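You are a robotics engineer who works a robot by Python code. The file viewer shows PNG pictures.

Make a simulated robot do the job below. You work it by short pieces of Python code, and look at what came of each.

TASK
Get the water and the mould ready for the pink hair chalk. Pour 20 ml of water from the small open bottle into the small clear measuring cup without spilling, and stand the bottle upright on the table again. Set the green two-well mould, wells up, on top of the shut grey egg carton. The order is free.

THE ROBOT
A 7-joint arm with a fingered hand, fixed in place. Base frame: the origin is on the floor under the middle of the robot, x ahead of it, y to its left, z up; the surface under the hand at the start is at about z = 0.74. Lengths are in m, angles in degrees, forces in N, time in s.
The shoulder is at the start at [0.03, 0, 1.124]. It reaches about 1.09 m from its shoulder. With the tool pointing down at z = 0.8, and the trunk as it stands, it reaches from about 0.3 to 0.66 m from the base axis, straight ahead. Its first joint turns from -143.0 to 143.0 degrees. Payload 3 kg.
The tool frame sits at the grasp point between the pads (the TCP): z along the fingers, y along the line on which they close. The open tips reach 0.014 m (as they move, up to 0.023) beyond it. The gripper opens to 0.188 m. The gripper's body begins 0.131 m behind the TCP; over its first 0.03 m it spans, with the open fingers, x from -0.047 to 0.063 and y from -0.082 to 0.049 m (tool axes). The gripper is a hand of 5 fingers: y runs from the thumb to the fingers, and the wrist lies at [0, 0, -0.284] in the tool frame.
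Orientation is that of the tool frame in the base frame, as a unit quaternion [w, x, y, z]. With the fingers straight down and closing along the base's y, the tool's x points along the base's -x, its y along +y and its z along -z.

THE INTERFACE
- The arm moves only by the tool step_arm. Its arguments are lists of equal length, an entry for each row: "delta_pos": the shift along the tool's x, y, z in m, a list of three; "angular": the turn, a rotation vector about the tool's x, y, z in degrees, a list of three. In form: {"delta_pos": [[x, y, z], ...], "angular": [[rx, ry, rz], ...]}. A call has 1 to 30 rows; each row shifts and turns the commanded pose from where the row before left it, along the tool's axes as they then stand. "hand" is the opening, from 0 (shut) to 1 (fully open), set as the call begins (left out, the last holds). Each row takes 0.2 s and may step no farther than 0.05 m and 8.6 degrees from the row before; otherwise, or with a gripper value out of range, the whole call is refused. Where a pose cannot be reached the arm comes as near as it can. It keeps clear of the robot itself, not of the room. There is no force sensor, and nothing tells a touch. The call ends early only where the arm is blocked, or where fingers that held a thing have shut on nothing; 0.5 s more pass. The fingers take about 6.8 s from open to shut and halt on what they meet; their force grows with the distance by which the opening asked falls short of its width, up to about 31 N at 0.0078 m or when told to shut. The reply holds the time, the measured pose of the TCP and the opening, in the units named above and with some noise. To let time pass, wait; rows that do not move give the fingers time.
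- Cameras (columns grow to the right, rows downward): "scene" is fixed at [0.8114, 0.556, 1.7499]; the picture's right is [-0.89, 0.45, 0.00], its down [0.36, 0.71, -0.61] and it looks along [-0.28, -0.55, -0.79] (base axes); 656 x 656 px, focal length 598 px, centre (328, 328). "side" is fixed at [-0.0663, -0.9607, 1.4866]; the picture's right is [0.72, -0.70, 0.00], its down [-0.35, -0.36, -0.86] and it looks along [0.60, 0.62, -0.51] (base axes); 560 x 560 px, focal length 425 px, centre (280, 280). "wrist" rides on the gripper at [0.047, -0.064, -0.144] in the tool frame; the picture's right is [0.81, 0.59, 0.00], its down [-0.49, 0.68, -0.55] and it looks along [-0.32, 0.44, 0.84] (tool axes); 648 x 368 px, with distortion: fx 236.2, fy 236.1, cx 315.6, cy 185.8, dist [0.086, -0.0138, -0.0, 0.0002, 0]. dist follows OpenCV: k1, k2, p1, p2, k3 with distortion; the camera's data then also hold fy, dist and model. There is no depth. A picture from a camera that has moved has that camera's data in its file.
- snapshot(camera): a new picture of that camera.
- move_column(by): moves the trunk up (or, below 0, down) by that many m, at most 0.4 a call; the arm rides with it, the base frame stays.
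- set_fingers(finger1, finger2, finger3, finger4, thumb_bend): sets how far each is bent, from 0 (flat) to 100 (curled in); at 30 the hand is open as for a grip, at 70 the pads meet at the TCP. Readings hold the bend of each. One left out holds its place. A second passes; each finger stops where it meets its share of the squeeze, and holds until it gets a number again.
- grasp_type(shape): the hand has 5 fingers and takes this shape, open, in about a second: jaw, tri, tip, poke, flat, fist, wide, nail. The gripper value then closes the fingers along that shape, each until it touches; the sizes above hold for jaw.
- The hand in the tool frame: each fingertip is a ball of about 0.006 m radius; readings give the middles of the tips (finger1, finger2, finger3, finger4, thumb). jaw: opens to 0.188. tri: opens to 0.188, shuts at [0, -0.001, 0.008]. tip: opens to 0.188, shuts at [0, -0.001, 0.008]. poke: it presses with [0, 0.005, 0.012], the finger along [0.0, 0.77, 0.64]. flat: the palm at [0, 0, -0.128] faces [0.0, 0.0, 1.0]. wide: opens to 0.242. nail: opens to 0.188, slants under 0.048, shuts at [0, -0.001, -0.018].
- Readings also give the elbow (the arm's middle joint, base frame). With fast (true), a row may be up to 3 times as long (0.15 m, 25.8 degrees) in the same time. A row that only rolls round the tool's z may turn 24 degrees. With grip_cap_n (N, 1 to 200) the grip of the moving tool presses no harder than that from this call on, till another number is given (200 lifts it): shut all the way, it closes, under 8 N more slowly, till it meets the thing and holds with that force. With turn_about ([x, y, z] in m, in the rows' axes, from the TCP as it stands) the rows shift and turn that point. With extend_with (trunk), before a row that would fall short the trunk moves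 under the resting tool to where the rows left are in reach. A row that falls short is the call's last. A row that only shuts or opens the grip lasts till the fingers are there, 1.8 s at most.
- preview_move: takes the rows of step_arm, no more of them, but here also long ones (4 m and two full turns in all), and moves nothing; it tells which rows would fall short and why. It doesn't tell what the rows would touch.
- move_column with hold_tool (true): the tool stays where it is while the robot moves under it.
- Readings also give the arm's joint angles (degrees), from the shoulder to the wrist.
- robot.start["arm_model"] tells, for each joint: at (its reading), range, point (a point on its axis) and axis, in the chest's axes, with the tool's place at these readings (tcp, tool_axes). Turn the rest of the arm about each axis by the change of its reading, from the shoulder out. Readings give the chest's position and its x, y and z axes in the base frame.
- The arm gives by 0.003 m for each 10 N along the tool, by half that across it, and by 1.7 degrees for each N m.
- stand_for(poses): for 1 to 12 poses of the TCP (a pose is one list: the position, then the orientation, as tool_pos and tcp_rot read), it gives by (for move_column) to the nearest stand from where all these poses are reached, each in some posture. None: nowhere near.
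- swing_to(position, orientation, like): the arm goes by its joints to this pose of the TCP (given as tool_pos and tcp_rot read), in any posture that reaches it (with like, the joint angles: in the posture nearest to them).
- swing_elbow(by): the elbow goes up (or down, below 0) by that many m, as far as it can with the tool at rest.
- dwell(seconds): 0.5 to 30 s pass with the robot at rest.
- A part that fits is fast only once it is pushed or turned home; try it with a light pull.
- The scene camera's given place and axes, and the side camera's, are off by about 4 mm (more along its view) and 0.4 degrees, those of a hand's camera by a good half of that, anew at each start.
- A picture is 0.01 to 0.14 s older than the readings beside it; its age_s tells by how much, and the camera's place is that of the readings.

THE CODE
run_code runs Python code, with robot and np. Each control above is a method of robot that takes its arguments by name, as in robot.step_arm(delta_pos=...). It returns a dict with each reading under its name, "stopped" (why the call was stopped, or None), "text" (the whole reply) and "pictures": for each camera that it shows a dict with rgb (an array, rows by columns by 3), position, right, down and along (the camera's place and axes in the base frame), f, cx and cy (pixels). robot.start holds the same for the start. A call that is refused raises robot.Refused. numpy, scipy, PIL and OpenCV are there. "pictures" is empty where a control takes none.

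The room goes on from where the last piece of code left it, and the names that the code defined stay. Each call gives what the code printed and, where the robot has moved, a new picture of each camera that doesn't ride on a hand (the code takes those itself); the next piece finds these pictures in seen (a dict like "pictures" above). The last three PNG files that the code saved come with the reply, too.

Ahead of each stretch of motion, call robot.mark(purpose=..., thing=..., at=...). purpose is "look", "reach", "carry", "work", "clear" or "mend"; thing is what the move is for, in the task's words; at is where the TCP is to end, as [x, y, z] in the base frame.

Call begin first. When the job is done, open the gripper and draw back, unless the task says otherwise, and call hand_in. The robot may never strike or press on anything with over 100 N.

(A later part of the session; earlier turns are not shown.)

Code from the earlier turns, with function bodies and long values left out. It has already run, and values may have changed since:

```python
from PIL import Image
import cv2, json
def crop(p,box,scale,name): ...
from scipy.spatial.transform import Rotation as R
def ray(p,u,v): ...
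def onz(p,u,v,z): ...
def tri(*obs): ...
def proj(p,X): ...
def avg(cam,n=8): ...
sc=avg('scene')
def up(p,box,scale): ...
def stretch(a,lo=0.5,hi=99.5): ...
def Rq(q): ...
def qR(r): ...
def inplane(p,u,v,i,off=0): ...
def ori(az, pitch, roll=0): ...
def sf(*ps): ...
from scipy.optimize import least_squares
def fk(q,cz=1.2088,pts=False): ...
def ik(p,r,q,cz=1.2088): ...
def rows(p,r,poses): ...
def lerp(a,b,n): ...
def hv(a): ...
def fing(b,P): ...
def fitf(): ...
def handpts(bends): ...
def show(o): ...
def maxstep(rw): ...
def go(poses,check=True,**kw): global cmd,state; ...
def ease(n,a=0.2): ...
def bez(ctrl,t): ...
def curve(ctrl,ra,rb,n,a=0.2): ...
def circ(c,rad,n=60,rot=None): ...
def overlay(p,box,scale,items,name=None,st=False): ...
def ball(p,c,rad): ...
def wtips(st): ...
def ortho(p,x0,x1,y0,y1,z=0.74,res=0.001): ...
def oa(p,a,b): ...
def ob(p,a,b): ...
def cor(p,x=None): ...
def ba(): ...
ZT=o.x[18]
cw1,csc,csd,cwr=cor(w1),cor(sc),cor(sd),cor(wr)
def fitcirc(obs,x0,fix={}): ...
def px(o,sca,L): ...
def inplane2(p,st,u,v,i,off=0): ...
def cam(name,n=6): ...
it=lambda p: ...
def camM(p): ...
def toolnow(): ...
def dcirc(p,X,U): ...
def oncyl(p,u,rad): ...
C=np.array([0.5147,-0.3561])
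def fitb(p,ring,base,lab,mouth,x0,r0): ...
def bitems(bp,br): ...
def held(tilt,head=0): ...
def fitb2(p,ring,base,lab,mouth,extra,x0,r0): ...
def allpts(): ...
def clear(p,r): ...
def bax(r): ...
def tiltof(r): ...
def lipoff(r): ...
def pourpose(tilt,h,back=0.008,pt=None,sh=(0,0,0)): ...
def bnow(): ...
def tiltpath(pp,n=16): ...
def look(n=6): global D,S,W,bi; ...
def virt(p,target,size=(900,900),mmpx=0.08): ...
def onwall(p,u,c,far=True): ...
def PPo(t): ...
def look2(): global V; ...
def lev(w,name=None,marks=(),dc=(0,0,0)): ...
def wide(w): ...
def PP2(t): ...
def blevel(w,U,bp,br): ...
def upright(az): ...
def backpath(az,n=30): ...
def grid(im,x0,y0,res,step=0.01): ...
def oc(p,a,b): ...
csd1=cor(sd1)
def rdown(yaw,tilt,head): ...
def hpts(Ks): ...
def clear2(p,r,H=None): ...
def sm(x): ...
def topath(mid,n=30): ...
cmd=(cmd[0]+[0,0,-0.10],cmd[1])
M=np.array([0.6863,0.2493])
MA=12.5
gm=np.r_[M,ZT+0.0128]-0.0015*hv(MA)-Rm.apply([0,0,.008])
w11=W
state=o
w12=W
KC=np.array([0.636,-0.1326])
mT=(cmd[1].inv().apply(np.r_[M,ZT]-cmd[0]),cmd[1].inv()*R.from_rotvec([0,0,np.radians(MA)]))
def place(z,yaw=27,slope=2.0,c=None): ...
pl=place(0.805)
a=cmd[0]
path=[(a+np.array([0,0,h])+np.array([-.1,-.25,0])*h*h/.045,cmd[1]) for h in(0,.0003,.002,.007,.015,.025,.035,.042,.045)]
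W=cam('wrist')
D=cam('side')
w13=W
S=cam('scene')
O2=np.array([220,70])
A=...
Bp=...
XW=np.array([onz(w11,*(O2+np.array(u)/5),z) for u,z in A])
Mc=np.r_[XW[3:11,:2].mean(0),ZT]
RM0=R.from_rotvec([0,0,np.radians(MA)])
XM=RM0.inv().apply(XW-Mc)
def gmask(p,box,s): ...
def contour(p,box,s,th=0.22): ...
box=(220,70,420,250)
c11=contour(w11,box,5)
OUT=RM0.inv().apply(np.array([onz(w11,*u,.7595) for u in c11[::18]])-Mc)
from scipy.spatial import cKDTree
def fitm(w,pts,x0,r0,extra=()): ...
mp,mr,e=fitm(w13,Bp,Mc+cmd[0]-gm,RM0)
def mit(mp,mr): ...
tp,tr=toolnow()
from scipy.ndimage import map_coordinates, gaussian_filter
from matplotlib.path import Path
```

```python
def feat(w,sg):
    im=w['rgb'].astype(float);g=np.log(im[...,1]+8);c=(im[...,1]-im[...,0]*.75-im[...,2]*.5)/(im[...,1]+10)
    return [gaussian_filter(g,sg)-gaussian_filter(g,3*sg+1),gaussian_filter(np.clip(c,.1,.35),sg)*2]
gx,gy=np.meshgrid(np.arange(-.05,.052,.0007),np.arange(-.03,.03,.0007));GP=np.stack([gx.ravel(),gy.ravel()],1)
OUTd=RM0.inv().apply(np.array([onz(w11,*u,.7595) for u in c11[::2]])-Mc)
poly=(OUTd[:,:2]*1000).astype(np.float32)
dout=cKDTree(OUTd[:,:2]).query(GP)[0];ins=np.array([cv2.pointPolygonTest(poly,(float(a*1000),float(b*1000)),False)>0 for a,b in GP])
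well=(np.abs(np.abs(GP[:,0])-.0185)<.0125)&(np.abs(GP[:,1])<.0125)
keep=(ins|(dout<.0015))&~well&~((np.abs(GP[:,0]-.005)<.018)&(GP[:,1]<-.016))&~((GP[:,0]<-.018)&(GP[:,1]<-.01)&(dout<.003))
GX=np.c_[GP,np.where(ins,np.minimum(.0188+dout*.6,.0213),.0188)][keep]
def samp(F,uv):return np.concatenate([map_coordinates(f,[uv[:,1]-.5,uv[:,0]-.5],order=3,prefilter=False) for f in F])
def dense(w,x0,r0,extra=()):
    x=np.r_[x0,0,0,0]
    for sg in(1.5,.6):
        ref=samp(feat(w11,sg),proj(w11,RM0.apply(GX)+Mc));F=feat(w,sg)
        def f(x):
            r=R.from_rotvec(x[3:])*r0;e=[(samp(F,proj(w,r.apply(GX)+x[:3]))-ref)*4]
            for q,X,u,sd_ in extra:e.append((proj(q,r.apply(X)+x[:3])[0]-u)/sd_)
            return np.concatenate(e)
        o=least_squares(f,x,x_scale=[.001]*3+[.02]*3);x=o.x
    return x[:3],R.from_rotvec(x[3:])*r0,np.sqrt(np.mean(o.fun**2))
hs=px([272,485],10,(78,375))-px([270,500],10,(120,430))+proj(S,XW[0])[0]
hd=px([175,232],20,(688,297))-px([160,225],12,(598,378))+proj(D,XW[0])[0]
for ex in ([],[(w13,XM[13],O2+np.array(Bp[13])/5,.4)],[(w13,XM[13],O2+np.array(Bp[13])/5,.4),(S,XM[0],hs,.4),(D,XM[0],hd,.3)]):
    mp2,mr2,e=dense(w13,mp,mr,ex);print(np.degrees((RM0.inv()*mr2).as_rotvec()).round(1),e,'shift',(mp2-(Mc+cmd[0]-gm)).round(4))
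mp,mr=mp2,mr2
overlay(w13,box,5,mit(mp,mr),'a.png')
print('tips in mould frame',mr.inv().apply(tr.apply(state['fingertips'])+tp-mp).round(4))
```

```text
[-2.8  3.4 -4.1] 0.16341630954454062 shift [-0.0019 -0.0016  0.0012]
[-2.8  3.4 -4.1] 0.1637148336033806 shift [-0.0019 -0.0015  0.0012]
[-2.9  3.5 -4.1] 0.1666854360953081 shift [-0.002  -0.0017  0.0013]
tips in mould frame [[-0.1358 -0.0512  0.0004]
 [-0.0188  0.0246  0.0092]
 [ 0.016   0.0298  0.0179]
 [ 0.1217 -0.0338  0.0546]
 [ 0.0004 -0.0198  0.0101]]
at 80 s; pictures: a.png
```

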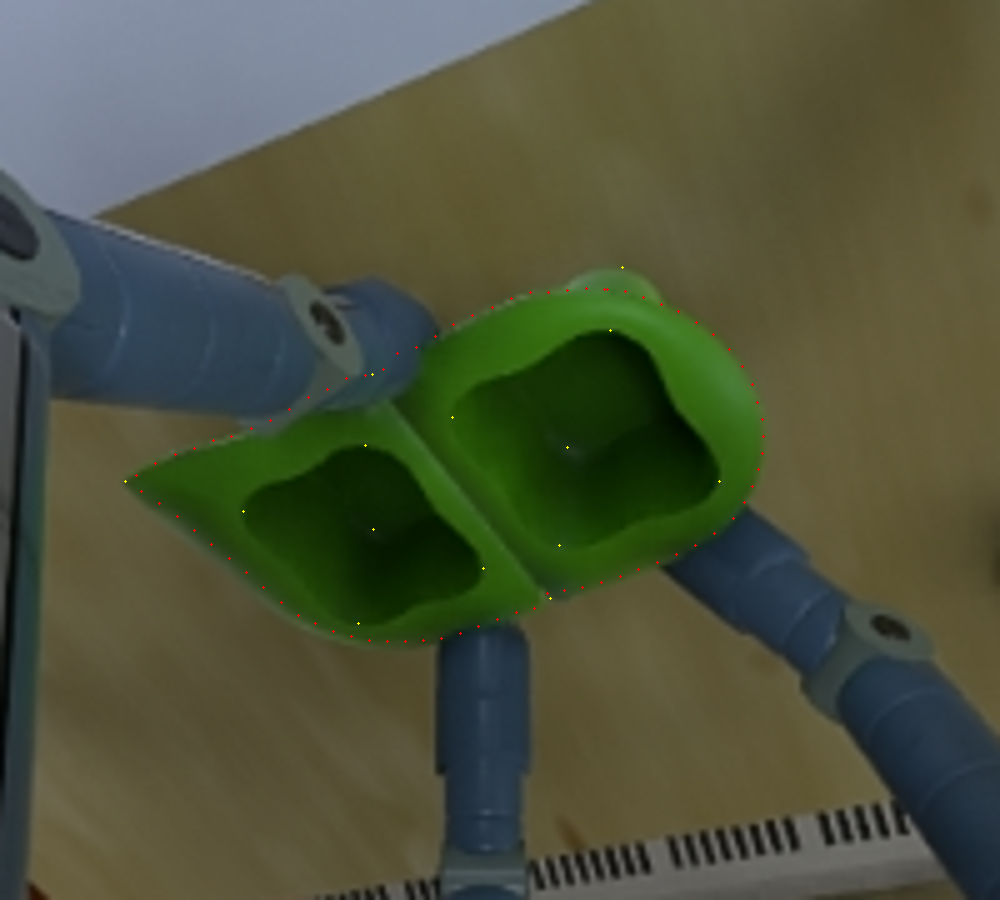

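```python
mT=(cmd[1].inv().apply(mp+[0,.001,0]-cmd[0]),cmd[1].inv()*mr);mTc=(tr.inv().apply(mp-tp),tr.inv()*mr)
YW=23
hov=place(0.818,YW)
k0=[(.035,-.141),(.09,-.085),(.12,-.047),(.1435,-.0166)]
HH=np.vstack([hpts([(0,k0),(3,[(.035,-.141),(.087,-.083),(.114,-.042),(.133,-.009)])])])
def cartd(X):
    s_=np.abs((X[:,:2]-KC)@hv(15.7)[:2]);n_=np.abs((X[:,:2]-KC)@hv(105.7)[:2]);fl=np.clip((.809-X[:,2])/.03,0,1)*.015
    return np.linalg.norm(np.maximum(np.stack([s_-.138-fl,n_-.039-fl,X[:,2]-.809],1),0),axis=1).min()
a=cmd[0];path=curve([a,a+[-.005,-.04,.06],[.66,0.0,.90],hov[0]+[0,0,.075],hov[0]+[0,0,.03],hov[0]],cmd[1],hov[1],22,.28)
print([round(cartd(r.apply(HH)+p)*1000-7) for p,r in path],[round(cartd(r.apply(mT[1].apply(XM)+mT[0])+p)*1000) for p,r in path],maxstep(rows(*cmd,path)))
assert min(cartd(r.apply(HH)+p) for p,r in path)>.02
robot.mark(purpose='carry',thing='green two-well mould',at=[float(v) for v in place(.805,YW)[0]])
o=go(path)
W=cam('wrist');D=cam('side');S=cam('scene');w14=W
tp,tr=toolnow();mp,mr=tp+tr.apply(mTc[0]),tr*mTc[1]
mp2,mr2,e=dense(W,mp,mr);print('slip',((mp2-mp)*1000).round(1),np.degrees((mr.inv()*mr2).as_rotvec()).round(1),mp2)
crop(W,(0,0,648,368),2,'a.png')
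Image.fromarray(np.hstack([up(D,(195,250,305,350),8),up(S,(195,285,305,385),8)])).save('b.png')
```

```text
[256, 254, 249, 235, 214, 186, 152, 118, 88, 66, 57, 56, 52, 47, 40, 34, 29, 26, 24, 23, 23, 23] [276, 274, 267, 255, 236, 210, 179, 148, 121, 97, 76, 63, 58, 53, 46, 37, 29, 21, 15, 11, 9, 8] (np.float64(0.04084969012048892), np.float64(0.9979804643890443))
{'stopped': None, 'time': 84.8, 'tool_pos': [0.6332, -0.1311, 0.8381], 'tcp_rot': [0.12, -0.229, 0.964, 0.063], 'opening': 0.125, 'bend': [0.0, 60.0, 59.0, 8.0, 64.0], 'fingertips': [[0.1367, -0.0437, -0.0166], [0.017, 0.0239, 0.0081], [-0.019, 0.0272, 0.0081], [-0.1269, -0.041, -0.0091], [0.0005, -0.0216, 0.0077]], 'joint angles': [10.9, 21.8, 7.1, 13.4, 10.2, 18.1, -146.6], 'chest position': [0.0004, -0.0004, 1.1011]}
err mm [0.2 1.  0.8] deg [-0.12  0.29 -0.27]
slip [ 0.  -0.1  0.3] [-0.3 -0.2 -0.2] [ 0.63919336 -0.13215987  0.81825582]
at 85 s; pictures: scene, side, a.png, b.png
```

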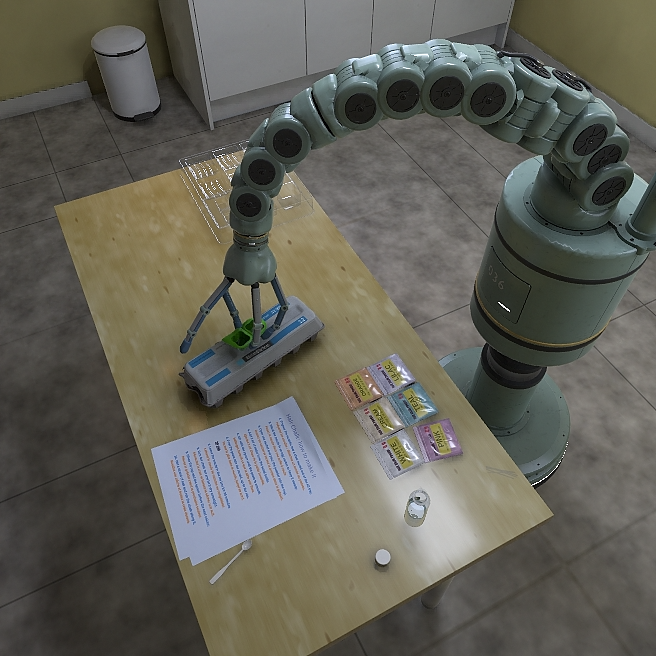

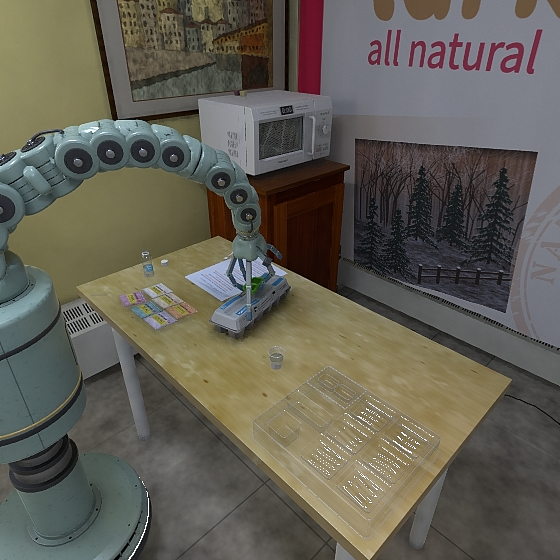

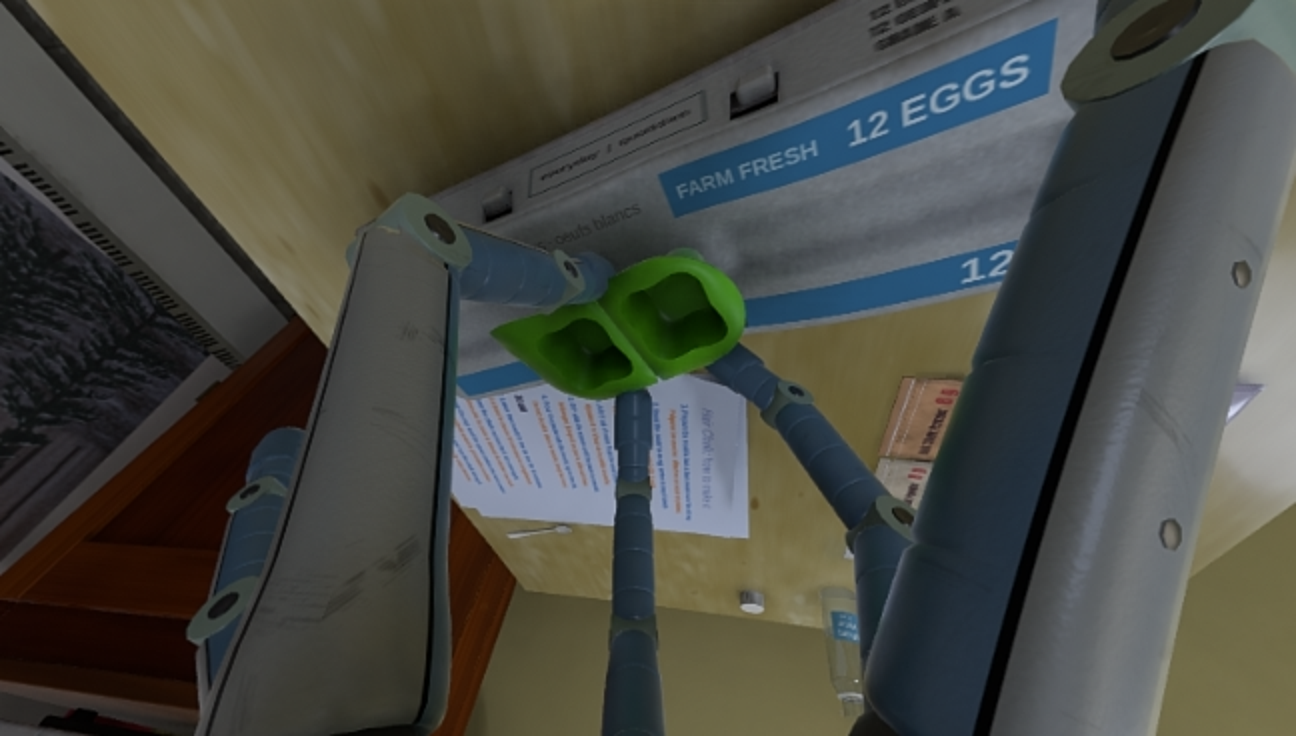

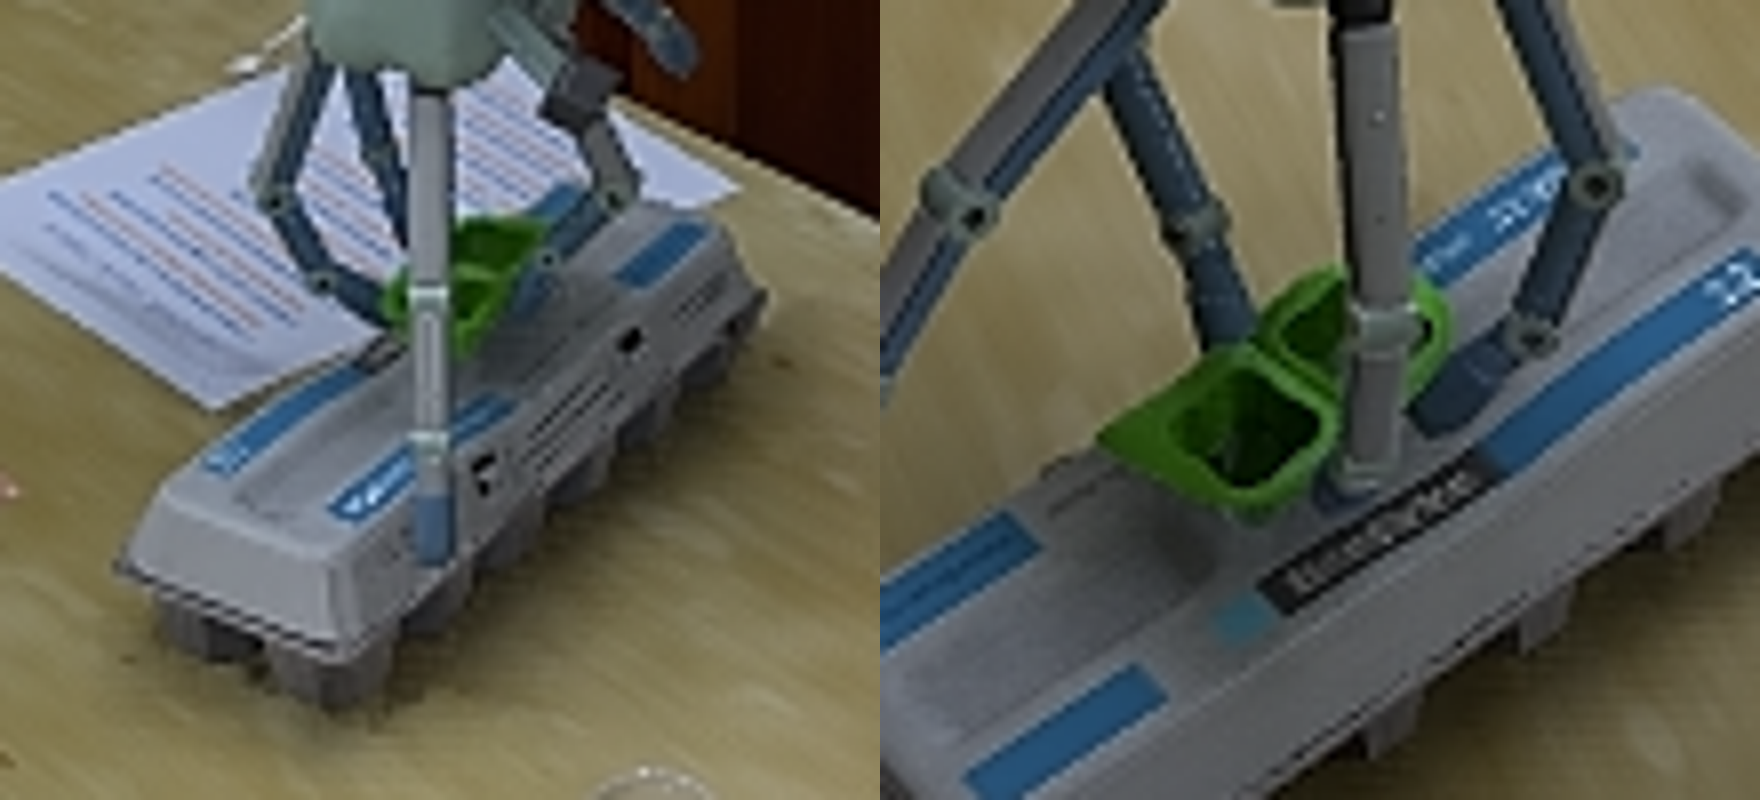

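```python
print(tri((W,666.5/2,195.5/2),oc(csc,359,181),oc(csd1,336,143)),onz(W,666.5/2,195.5/2,.8031))
pl=place(0.8048,YW,2.5,KC-np.array([.0015,0]))
o=go(curve([cmd[0],pl[0]+[0,0,.003],pl[0]],cmd[1],pl[1],6,.35))
W=cam('wrist');D=cam('side');S=cam('scene');w15=W
tp,tr=toolnow();mp,mr=tp+tr.apply(mTc[0]),tr*mTc[1]
mp2,mr2,e=dense(W,mp,mr);print('slip',((mp2-mp)*1000).round(1),np.degrees((mr.inv()*mr2).as_rotvec()).round(1),mp2)
Image.fromarray(np.hstack([up(w14,(220,70,400,250),5),up(W,(220,70,400,250),5)])).save('a.png')
Image.fromarray(np.hstack([up(D,(195,250,305,350),8),up(S,(195,285,305,385),8)])).save('b.png')
```

```text
(array([ 0.62323527, -0.16375291,  0.80304035]), [0.001941412736768046, 0.0011755190177636472, 0.0008303883070380137]) [ 0.6250746  -0.16437127  0.8031    ]
{'stopped': None, 'time': 86.3, 'tool_pos': [0.6314, -0.1306, 0.8244], 'tcp_rot': [0.125, -0.231, 0.963, 0.063], 'opening': 0.125, 'bend': [0.0, 60.0, 59.0, 8.0, 64.0], 'fingertips': [[0.1367, -0.0437, -0.0166], [0.017, 0.0239, 0.0081], [-0.019, 0.0272, 0.0081], [-0.1269, -0.041, -0.0091], [0.0002, -0.0205, 0.0062]], 'joint angles': [10.6, 22.0, 7.6, 14.0, 11.0, 17.0, -148.3], 'chest position': [0.0004, -0.0004, 1.1011]}
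err mm [0.1 1.5 0.3] deg [-0.14  0.19 -0.06]
slip [-0.1 -0.3  0.5] [-0.2 -0.1 -0.2] [ 0.63549741 -0.13140172  0.80484998]
at 86 s; pictures: scene, side, a.png, b.png
```

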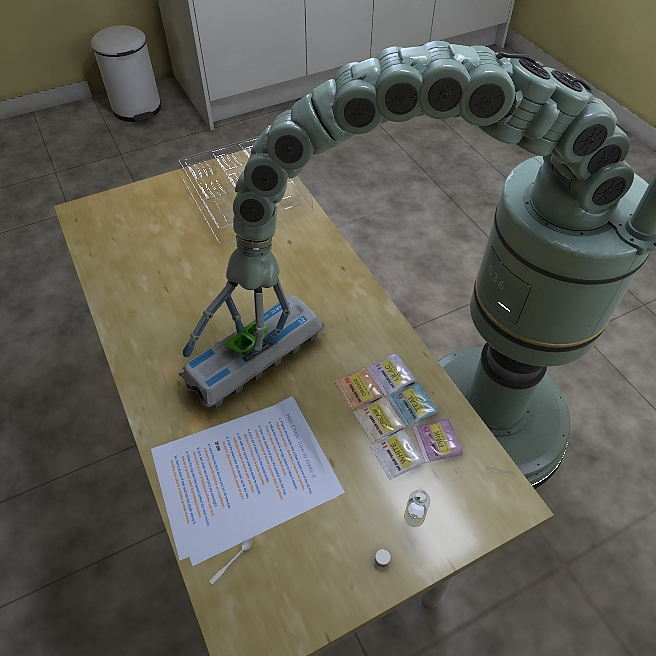

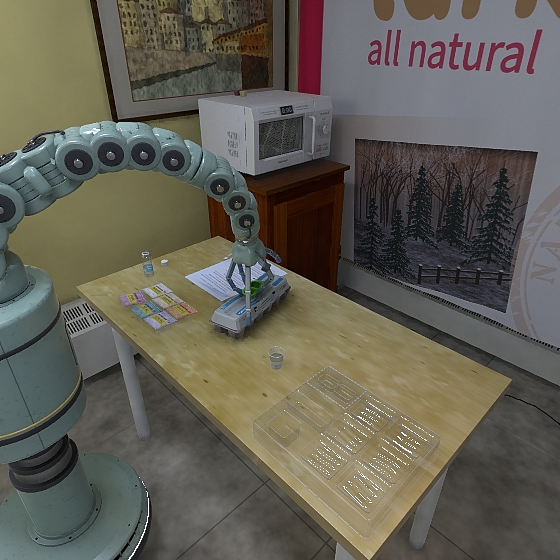

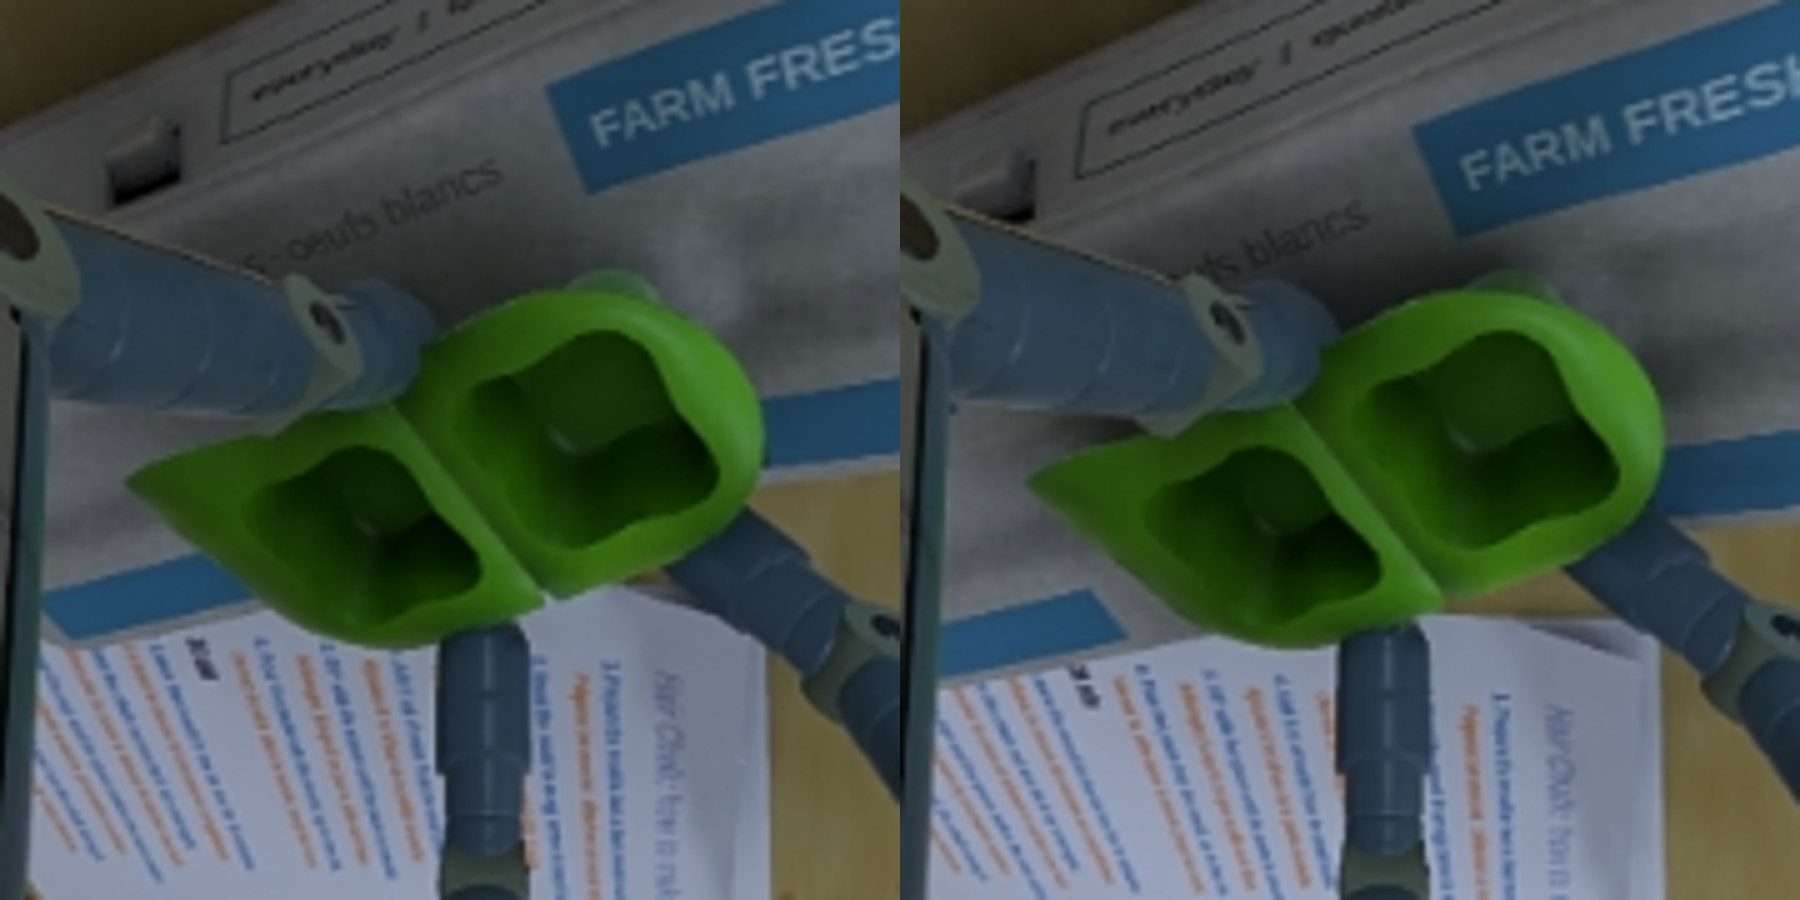

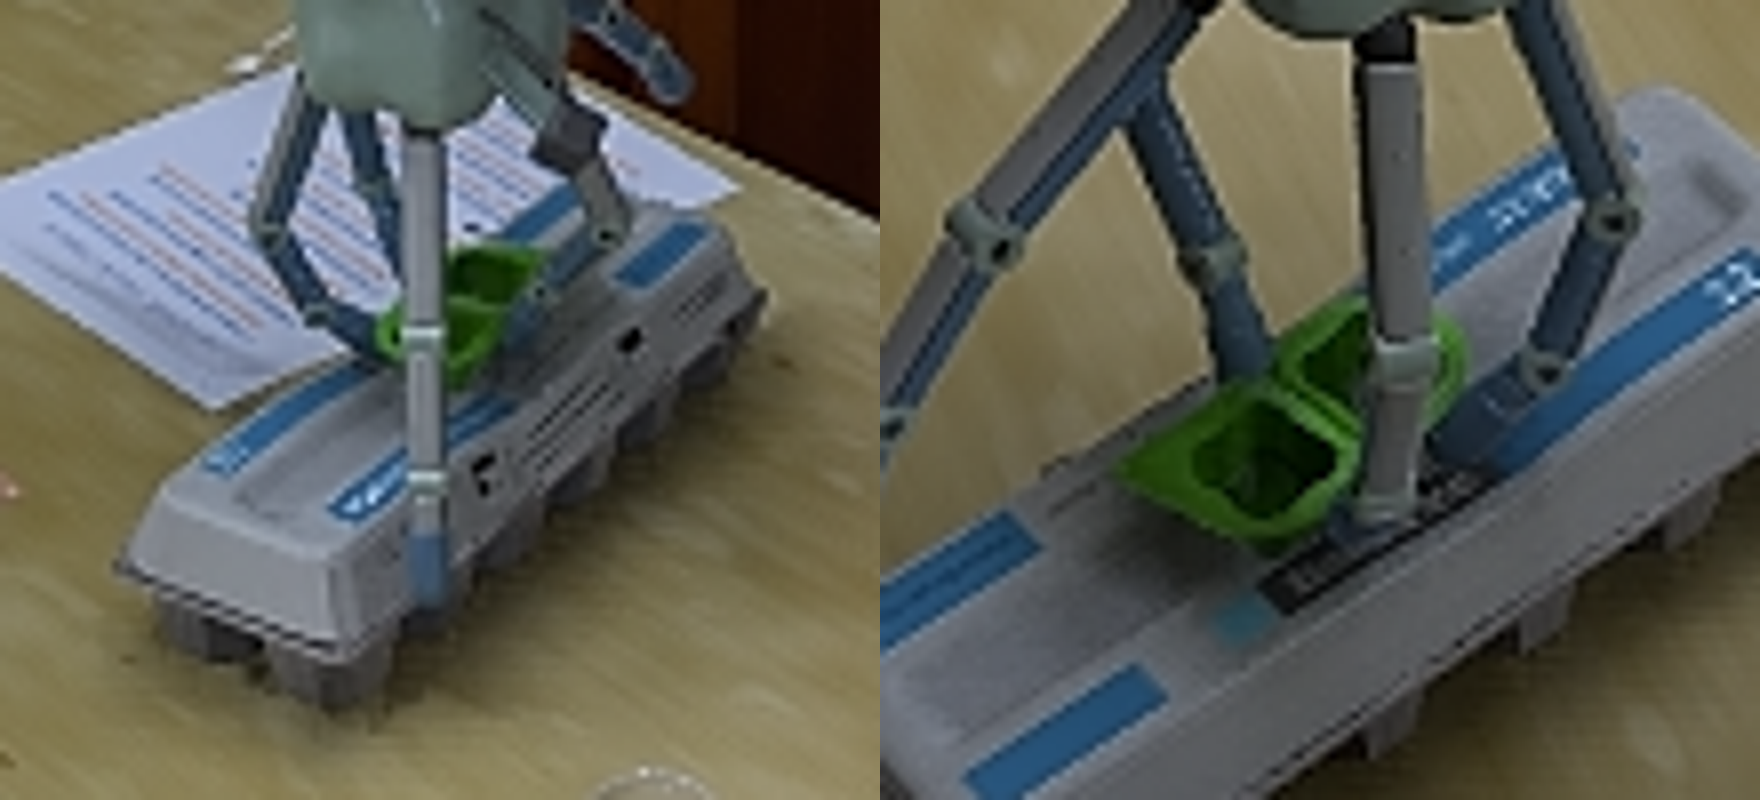

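```python
robot.mark(purpose='clear',thing='green two-well mould',at=[float(v) for v in cmd[0]+[-0.05,0,0.18]])
o=robot.set_fingers(finger2=52,finger3=52,thumb_bend=55);state=o;show(o)
W=cam('wrist');D=cam('side');S=cam('scene');w16=W
mp3,mr3,e=dense(W,mp2,mr2);print('settled',((mp3-mp2)*1000).round(1),np.degrees((mr2.inv()*mr3).as_rotvec()).round(1),'tilt',np.degrees(np.arccos(mr3.apply([0,0,1])[2])))
tp,tr=toolnow();print(mr3.inv().apply(tr.apply(state['fingertips'])+tp-mp3).round(4))
Image.fromarray(np.hstack([up(w15,(220,70,400,250),5),up(W,(220,70,400,250),5)])).save('a.png')
```

```text
{'stopped': None, 'time': 87.6, 'tool_pos': [0.6313, -0.1305, 0.8244], 'tcp_rot': [0.126, -0.23, 0.963, 0.064], 'opening': 0.123, 'bend': [0.0, 53.0, 52.0, 8.0, 56.0], 'fingertips': [[0.1367, -0.0437, -0.0166], [0.0267, 0.0372, 0.0082], [-0.0285, 0.0393, 0.0082], [-0.1269, -0.041, -0.0091], [0.0002, -0.0389, 0.008]], 'joint angles': [10.6, 22.0, 7.6, 14.0, 11.0, 17.0, -148.3], 'chest position': [0.0004, -0.0004, 1.1011]}
settled [-0.7  0.4  0. ] [-0.   0.1  0.3] tilt 2.524996290521463
[[-0.1352 -0.0513 -0.0003]
 [-0.0284  0.037   0.0075]
 [ 0.0251  0.0419  0.0205]
 [ 0.1224 -0.0346  0.0539]
 [ 0.0027 -0.0374  0.0079]]
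at 88 s; pictures: scene, side, a.png
```

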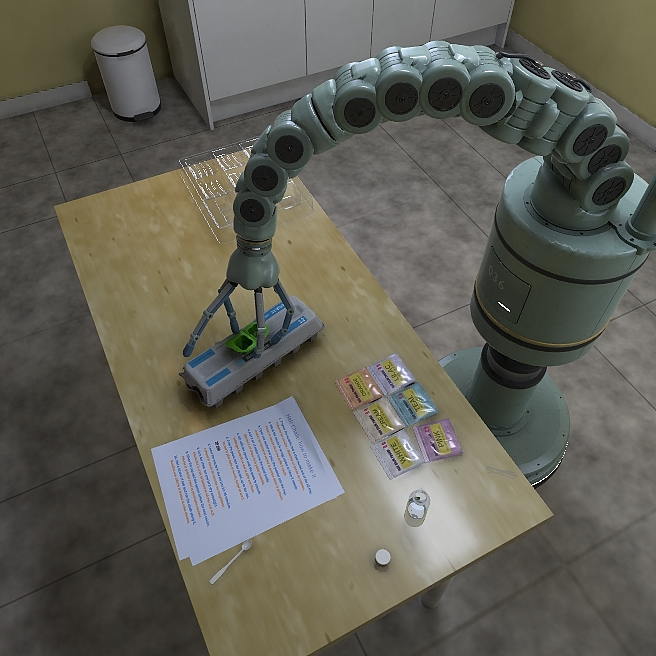

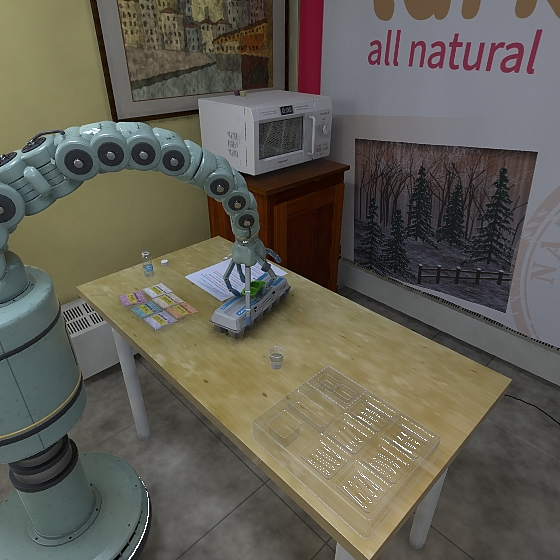

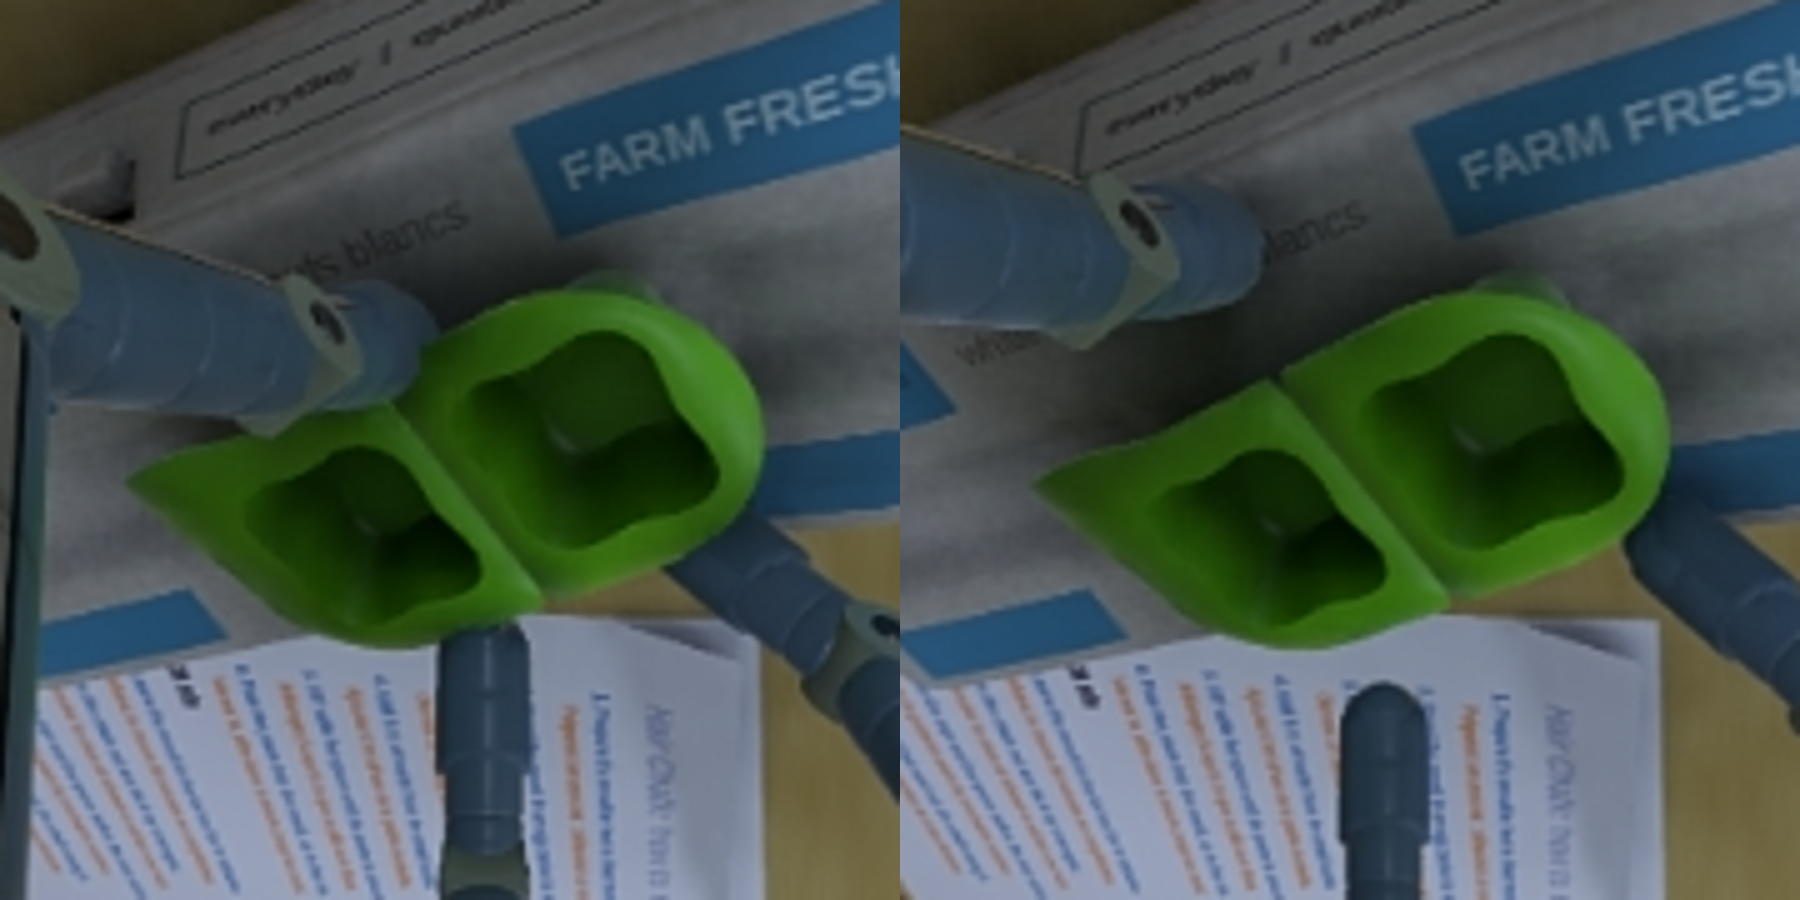

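```python
a=cmd[0]
path=curve([a,a+[0,0,.08],a+[0,0,.14],a+[-0.05,0,0.18]],cmd[1],cmd[1],11,.25)
o=go(path,hand=1.0)
W=cam('wrist');D=cam('side');S=cam('scene')
crop(W,(0,0,648,368),2,'a.png')
Image.fromarray(np.hstack([up(sc,(140,230,480,600),2),up(S,(140,230,480,600),2)])).save('b.png')
crop(D,(110,230,330,400),5,'c.png')
```

```text
{'stopped': None, 'time': 90.6, 'tool_pos': [0.5829, -0.1317, 1.0058], 'tcp_rot': [0.127, -0.23, 0.962, 0.067], 'opening': 0.1861, 'bend': [30.0, 30.0, 30.0, 30.0, 31.0], 'fingertips': [[0.0948, -0.0309, 0.0073], [0.059, 0.0811, 0.0076], [-0.0593, 0.0811, 0.0089], [-0.0953, -0.0301, 0.0073], [0.0002, -0.0995, 0.0074]], 'joint angles': [37.3, 13.9, -11.5, 15.5, 34.0, 23.0, -148.3], 'chest position': [0.0001, 0.0001, 1.1081]}
err mm [1.6 0.4 1.7] deg [ 0.37  0.07 -0.1 ]
at 91 s; pictures: scene, side, a.png, b.png, c.png
```

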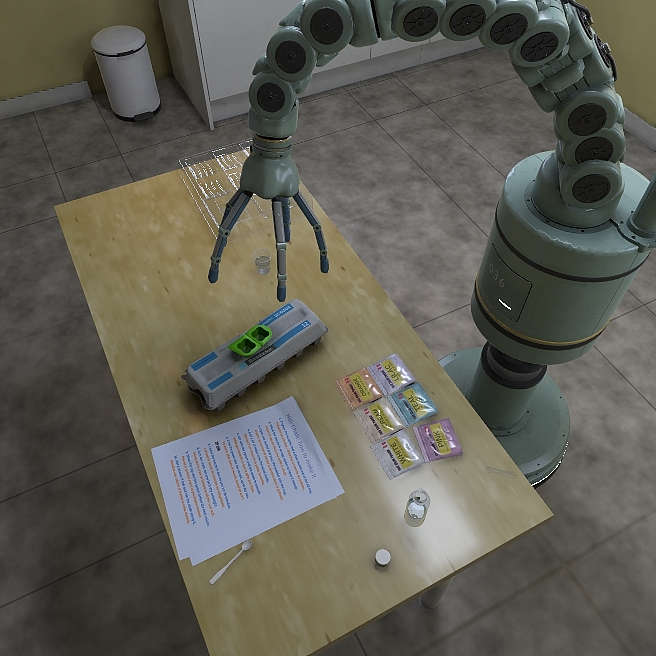

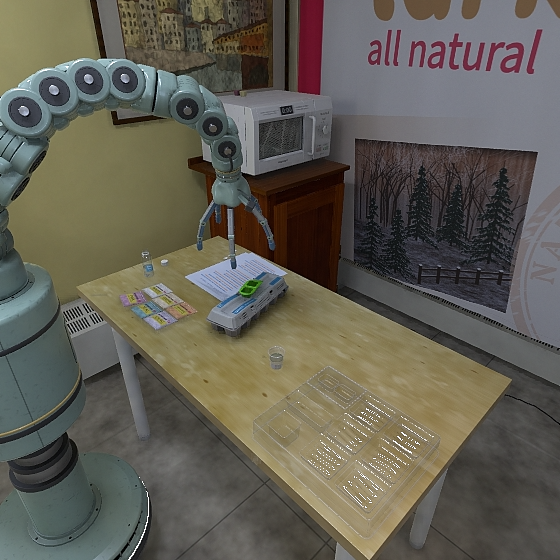

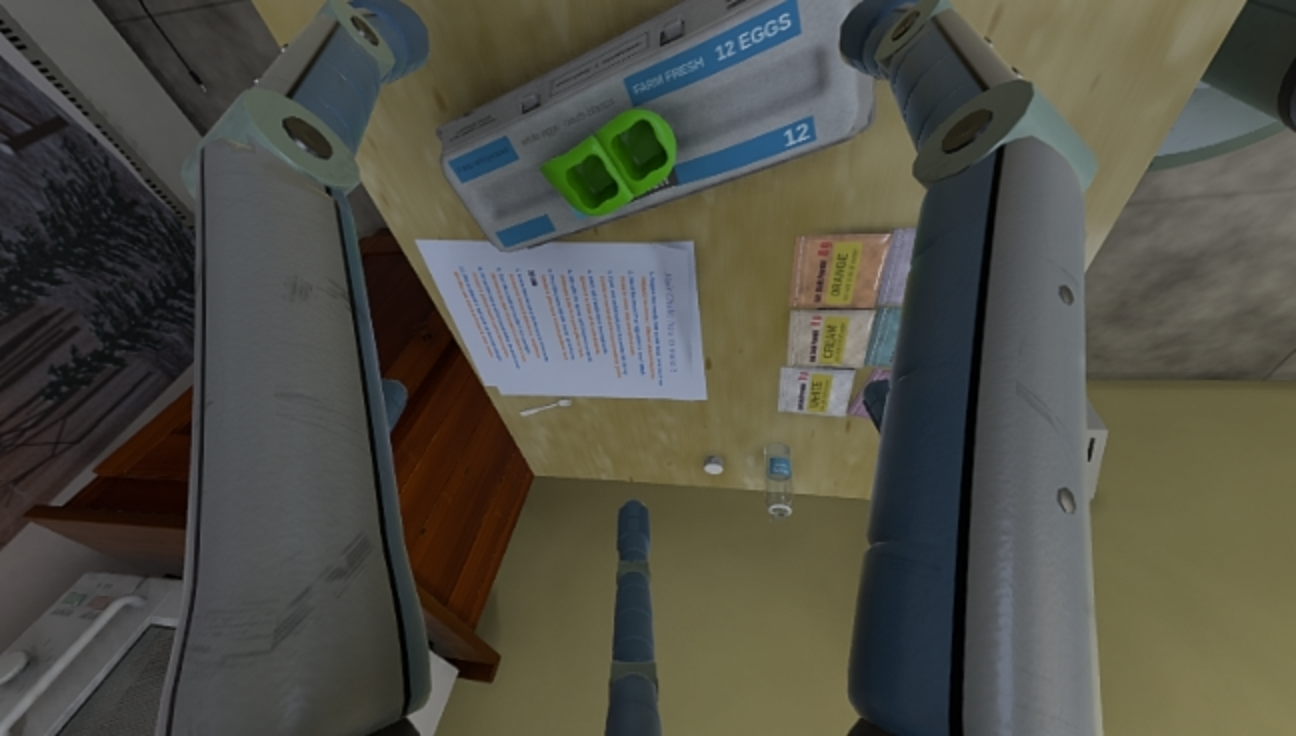

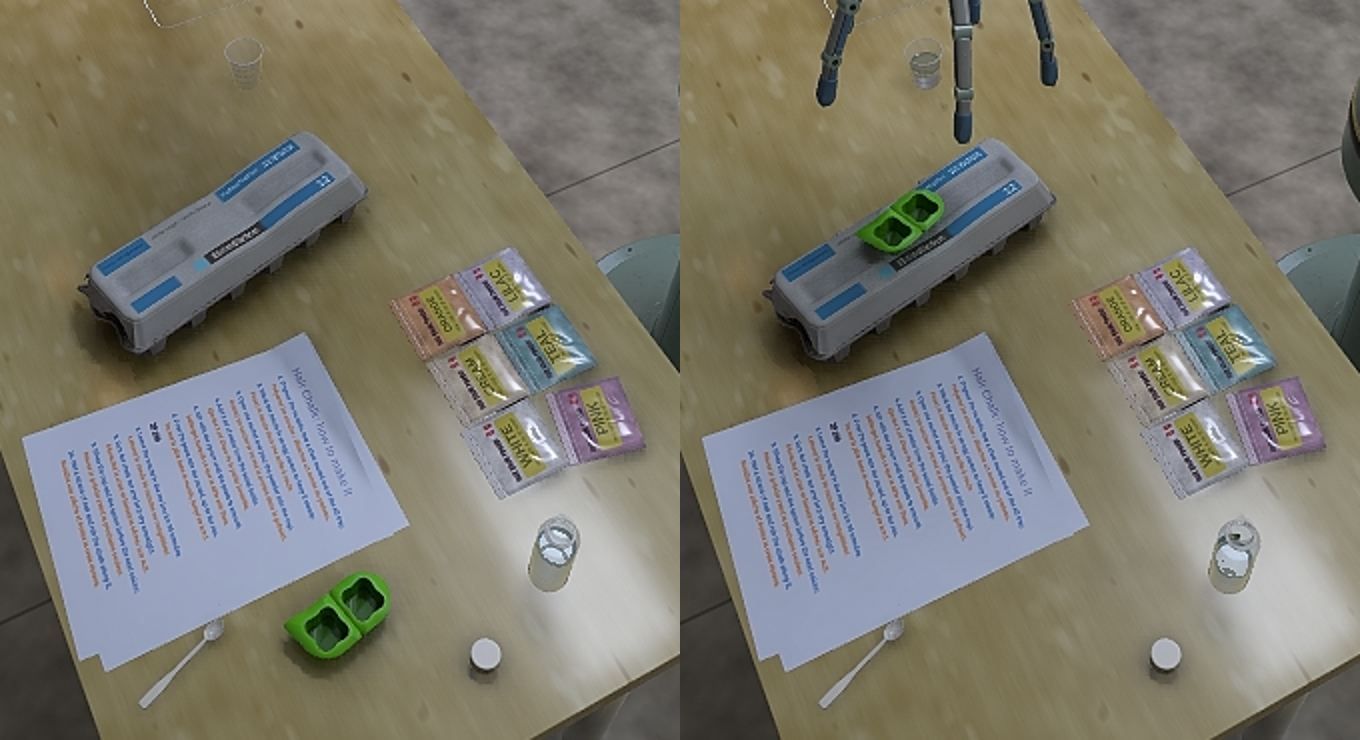

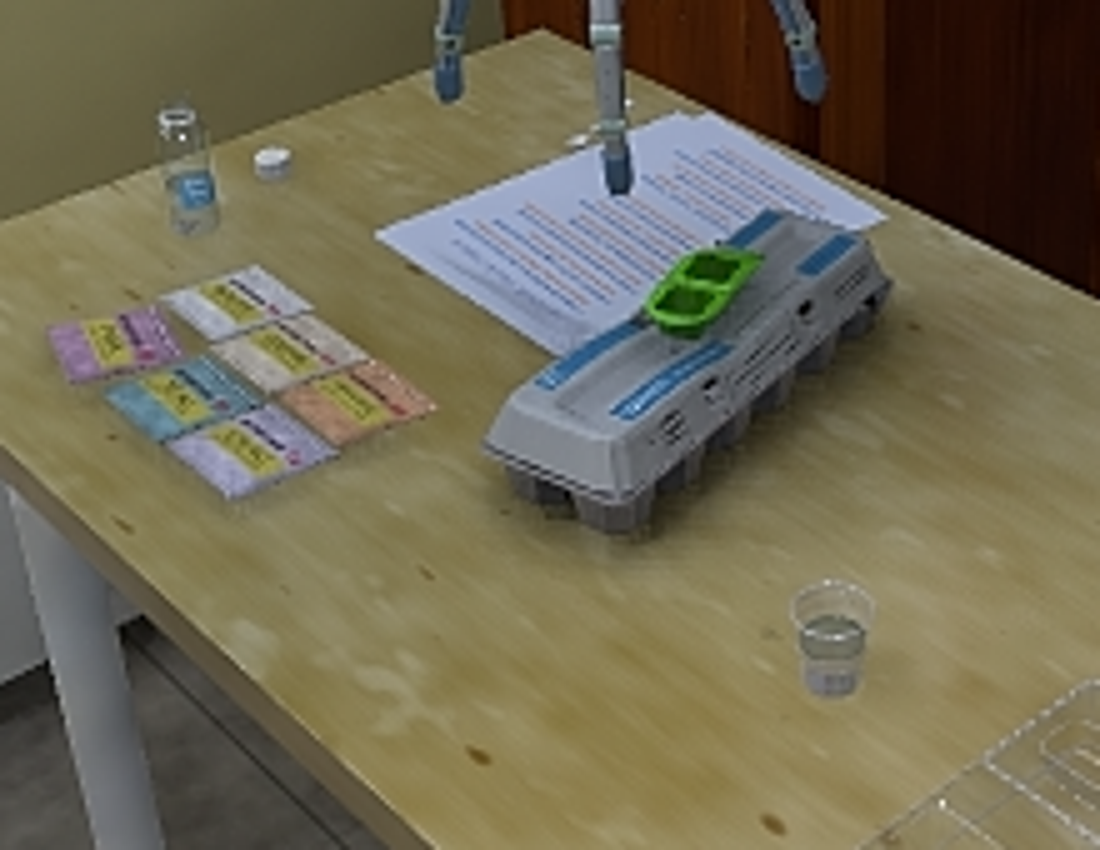

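```python
A0=ortho(csc,.46,.82,-.24,-.02,z=.808,res=.0005);A1=ortho(S,.46,.82,-.24,-.02,z=.808,res=.0005)
sh=[]
for x0,y0,x1,y1 in[(90,70,200,240),(470,180,600,340)]:
    m=cv2.matchTemplate(A1,A0[y0:y1,x0:x1],cv2.TM_CCOEFF_NORMED);_,sc_,_,l=cv2.minMaxLoc(m);sh.append(np.array([l[0]-x0,l[1]-y0])*.5);print(sh[-1],round(sc_,2))
print('turn deg',np.degrees((sh[1]-sh[0])@hv(105.7)[:2]/200))
print('horn',tri((W,541/2,166/2),(S,140+(856-680)/2,230+233/2),(D,110+766/5,230+256/5)))
Image.fromarray(np.hstack([virt(p,[.63,-.125,.815],(600,600),.25)['rgb'] for p in(S,D,W)])).save('a.png')
Image.fromarray(np.hstack([virt(p,[*C,.76],(700,700),.3)['rgb'] for p in(S,D)])).save('b.png')
```

```text
[-2. 12.] 0.9
[-1.5  8.5] 0.94
turn deg -1.0040287044624616
horn (array([ 0.67966327, -0.12605023,  0.82615774]), [0.0013023714687485088, 0.0008882984185635924, 0.0007937292762377403])
at 91 s; pictures: a.png, b.png
```

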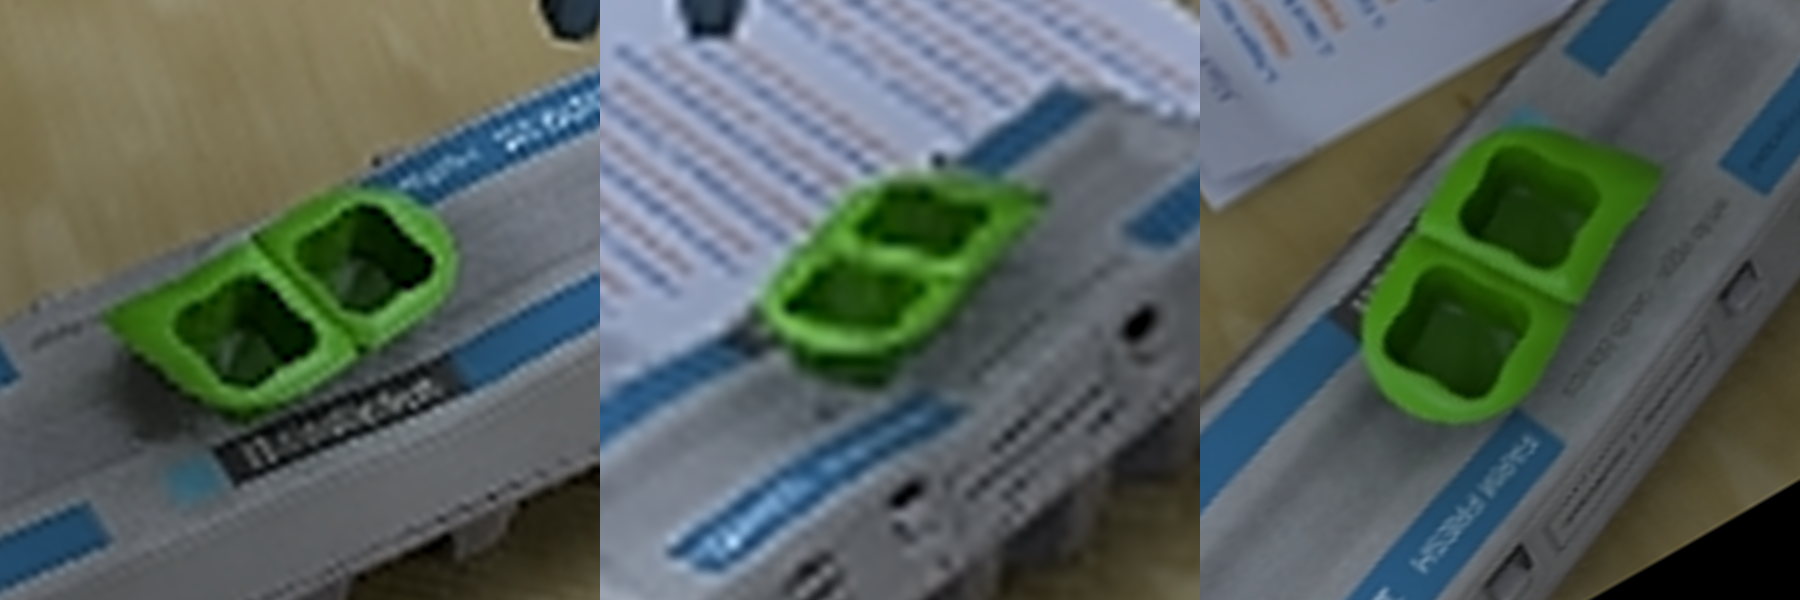

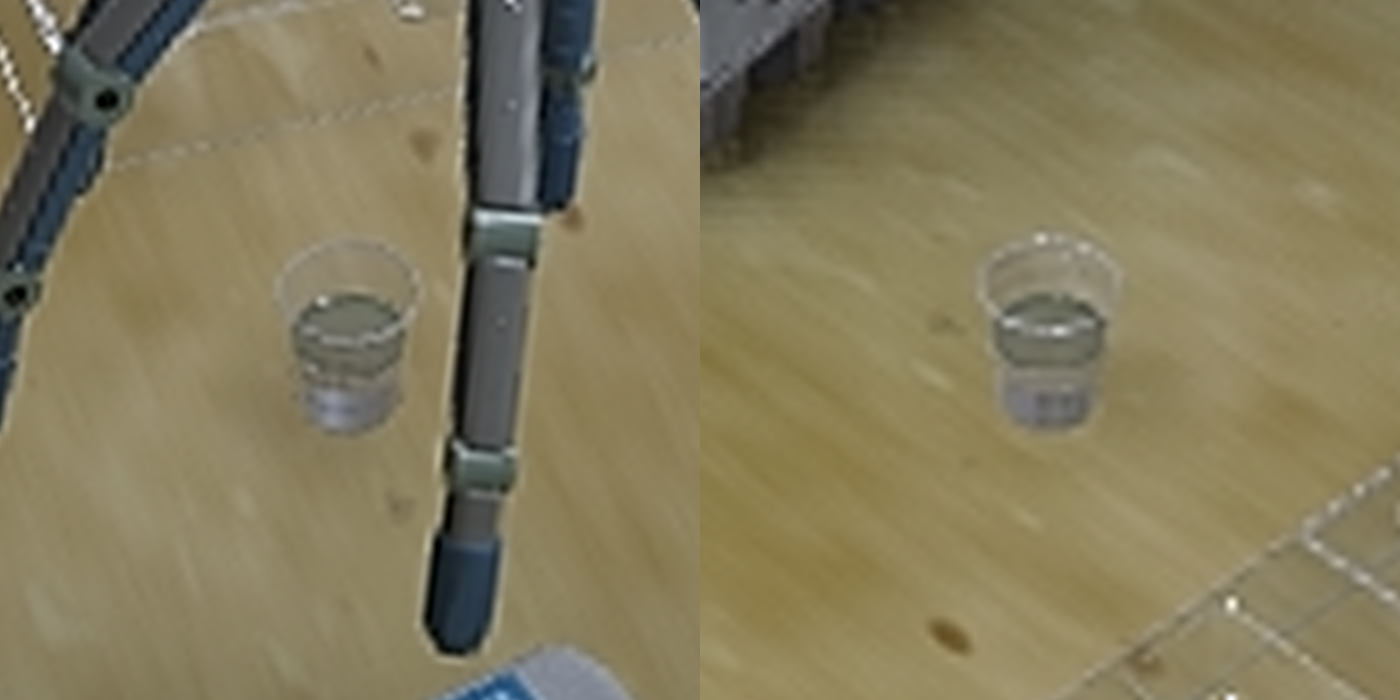

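Request:
hand_in()

```text
Handed in.
```

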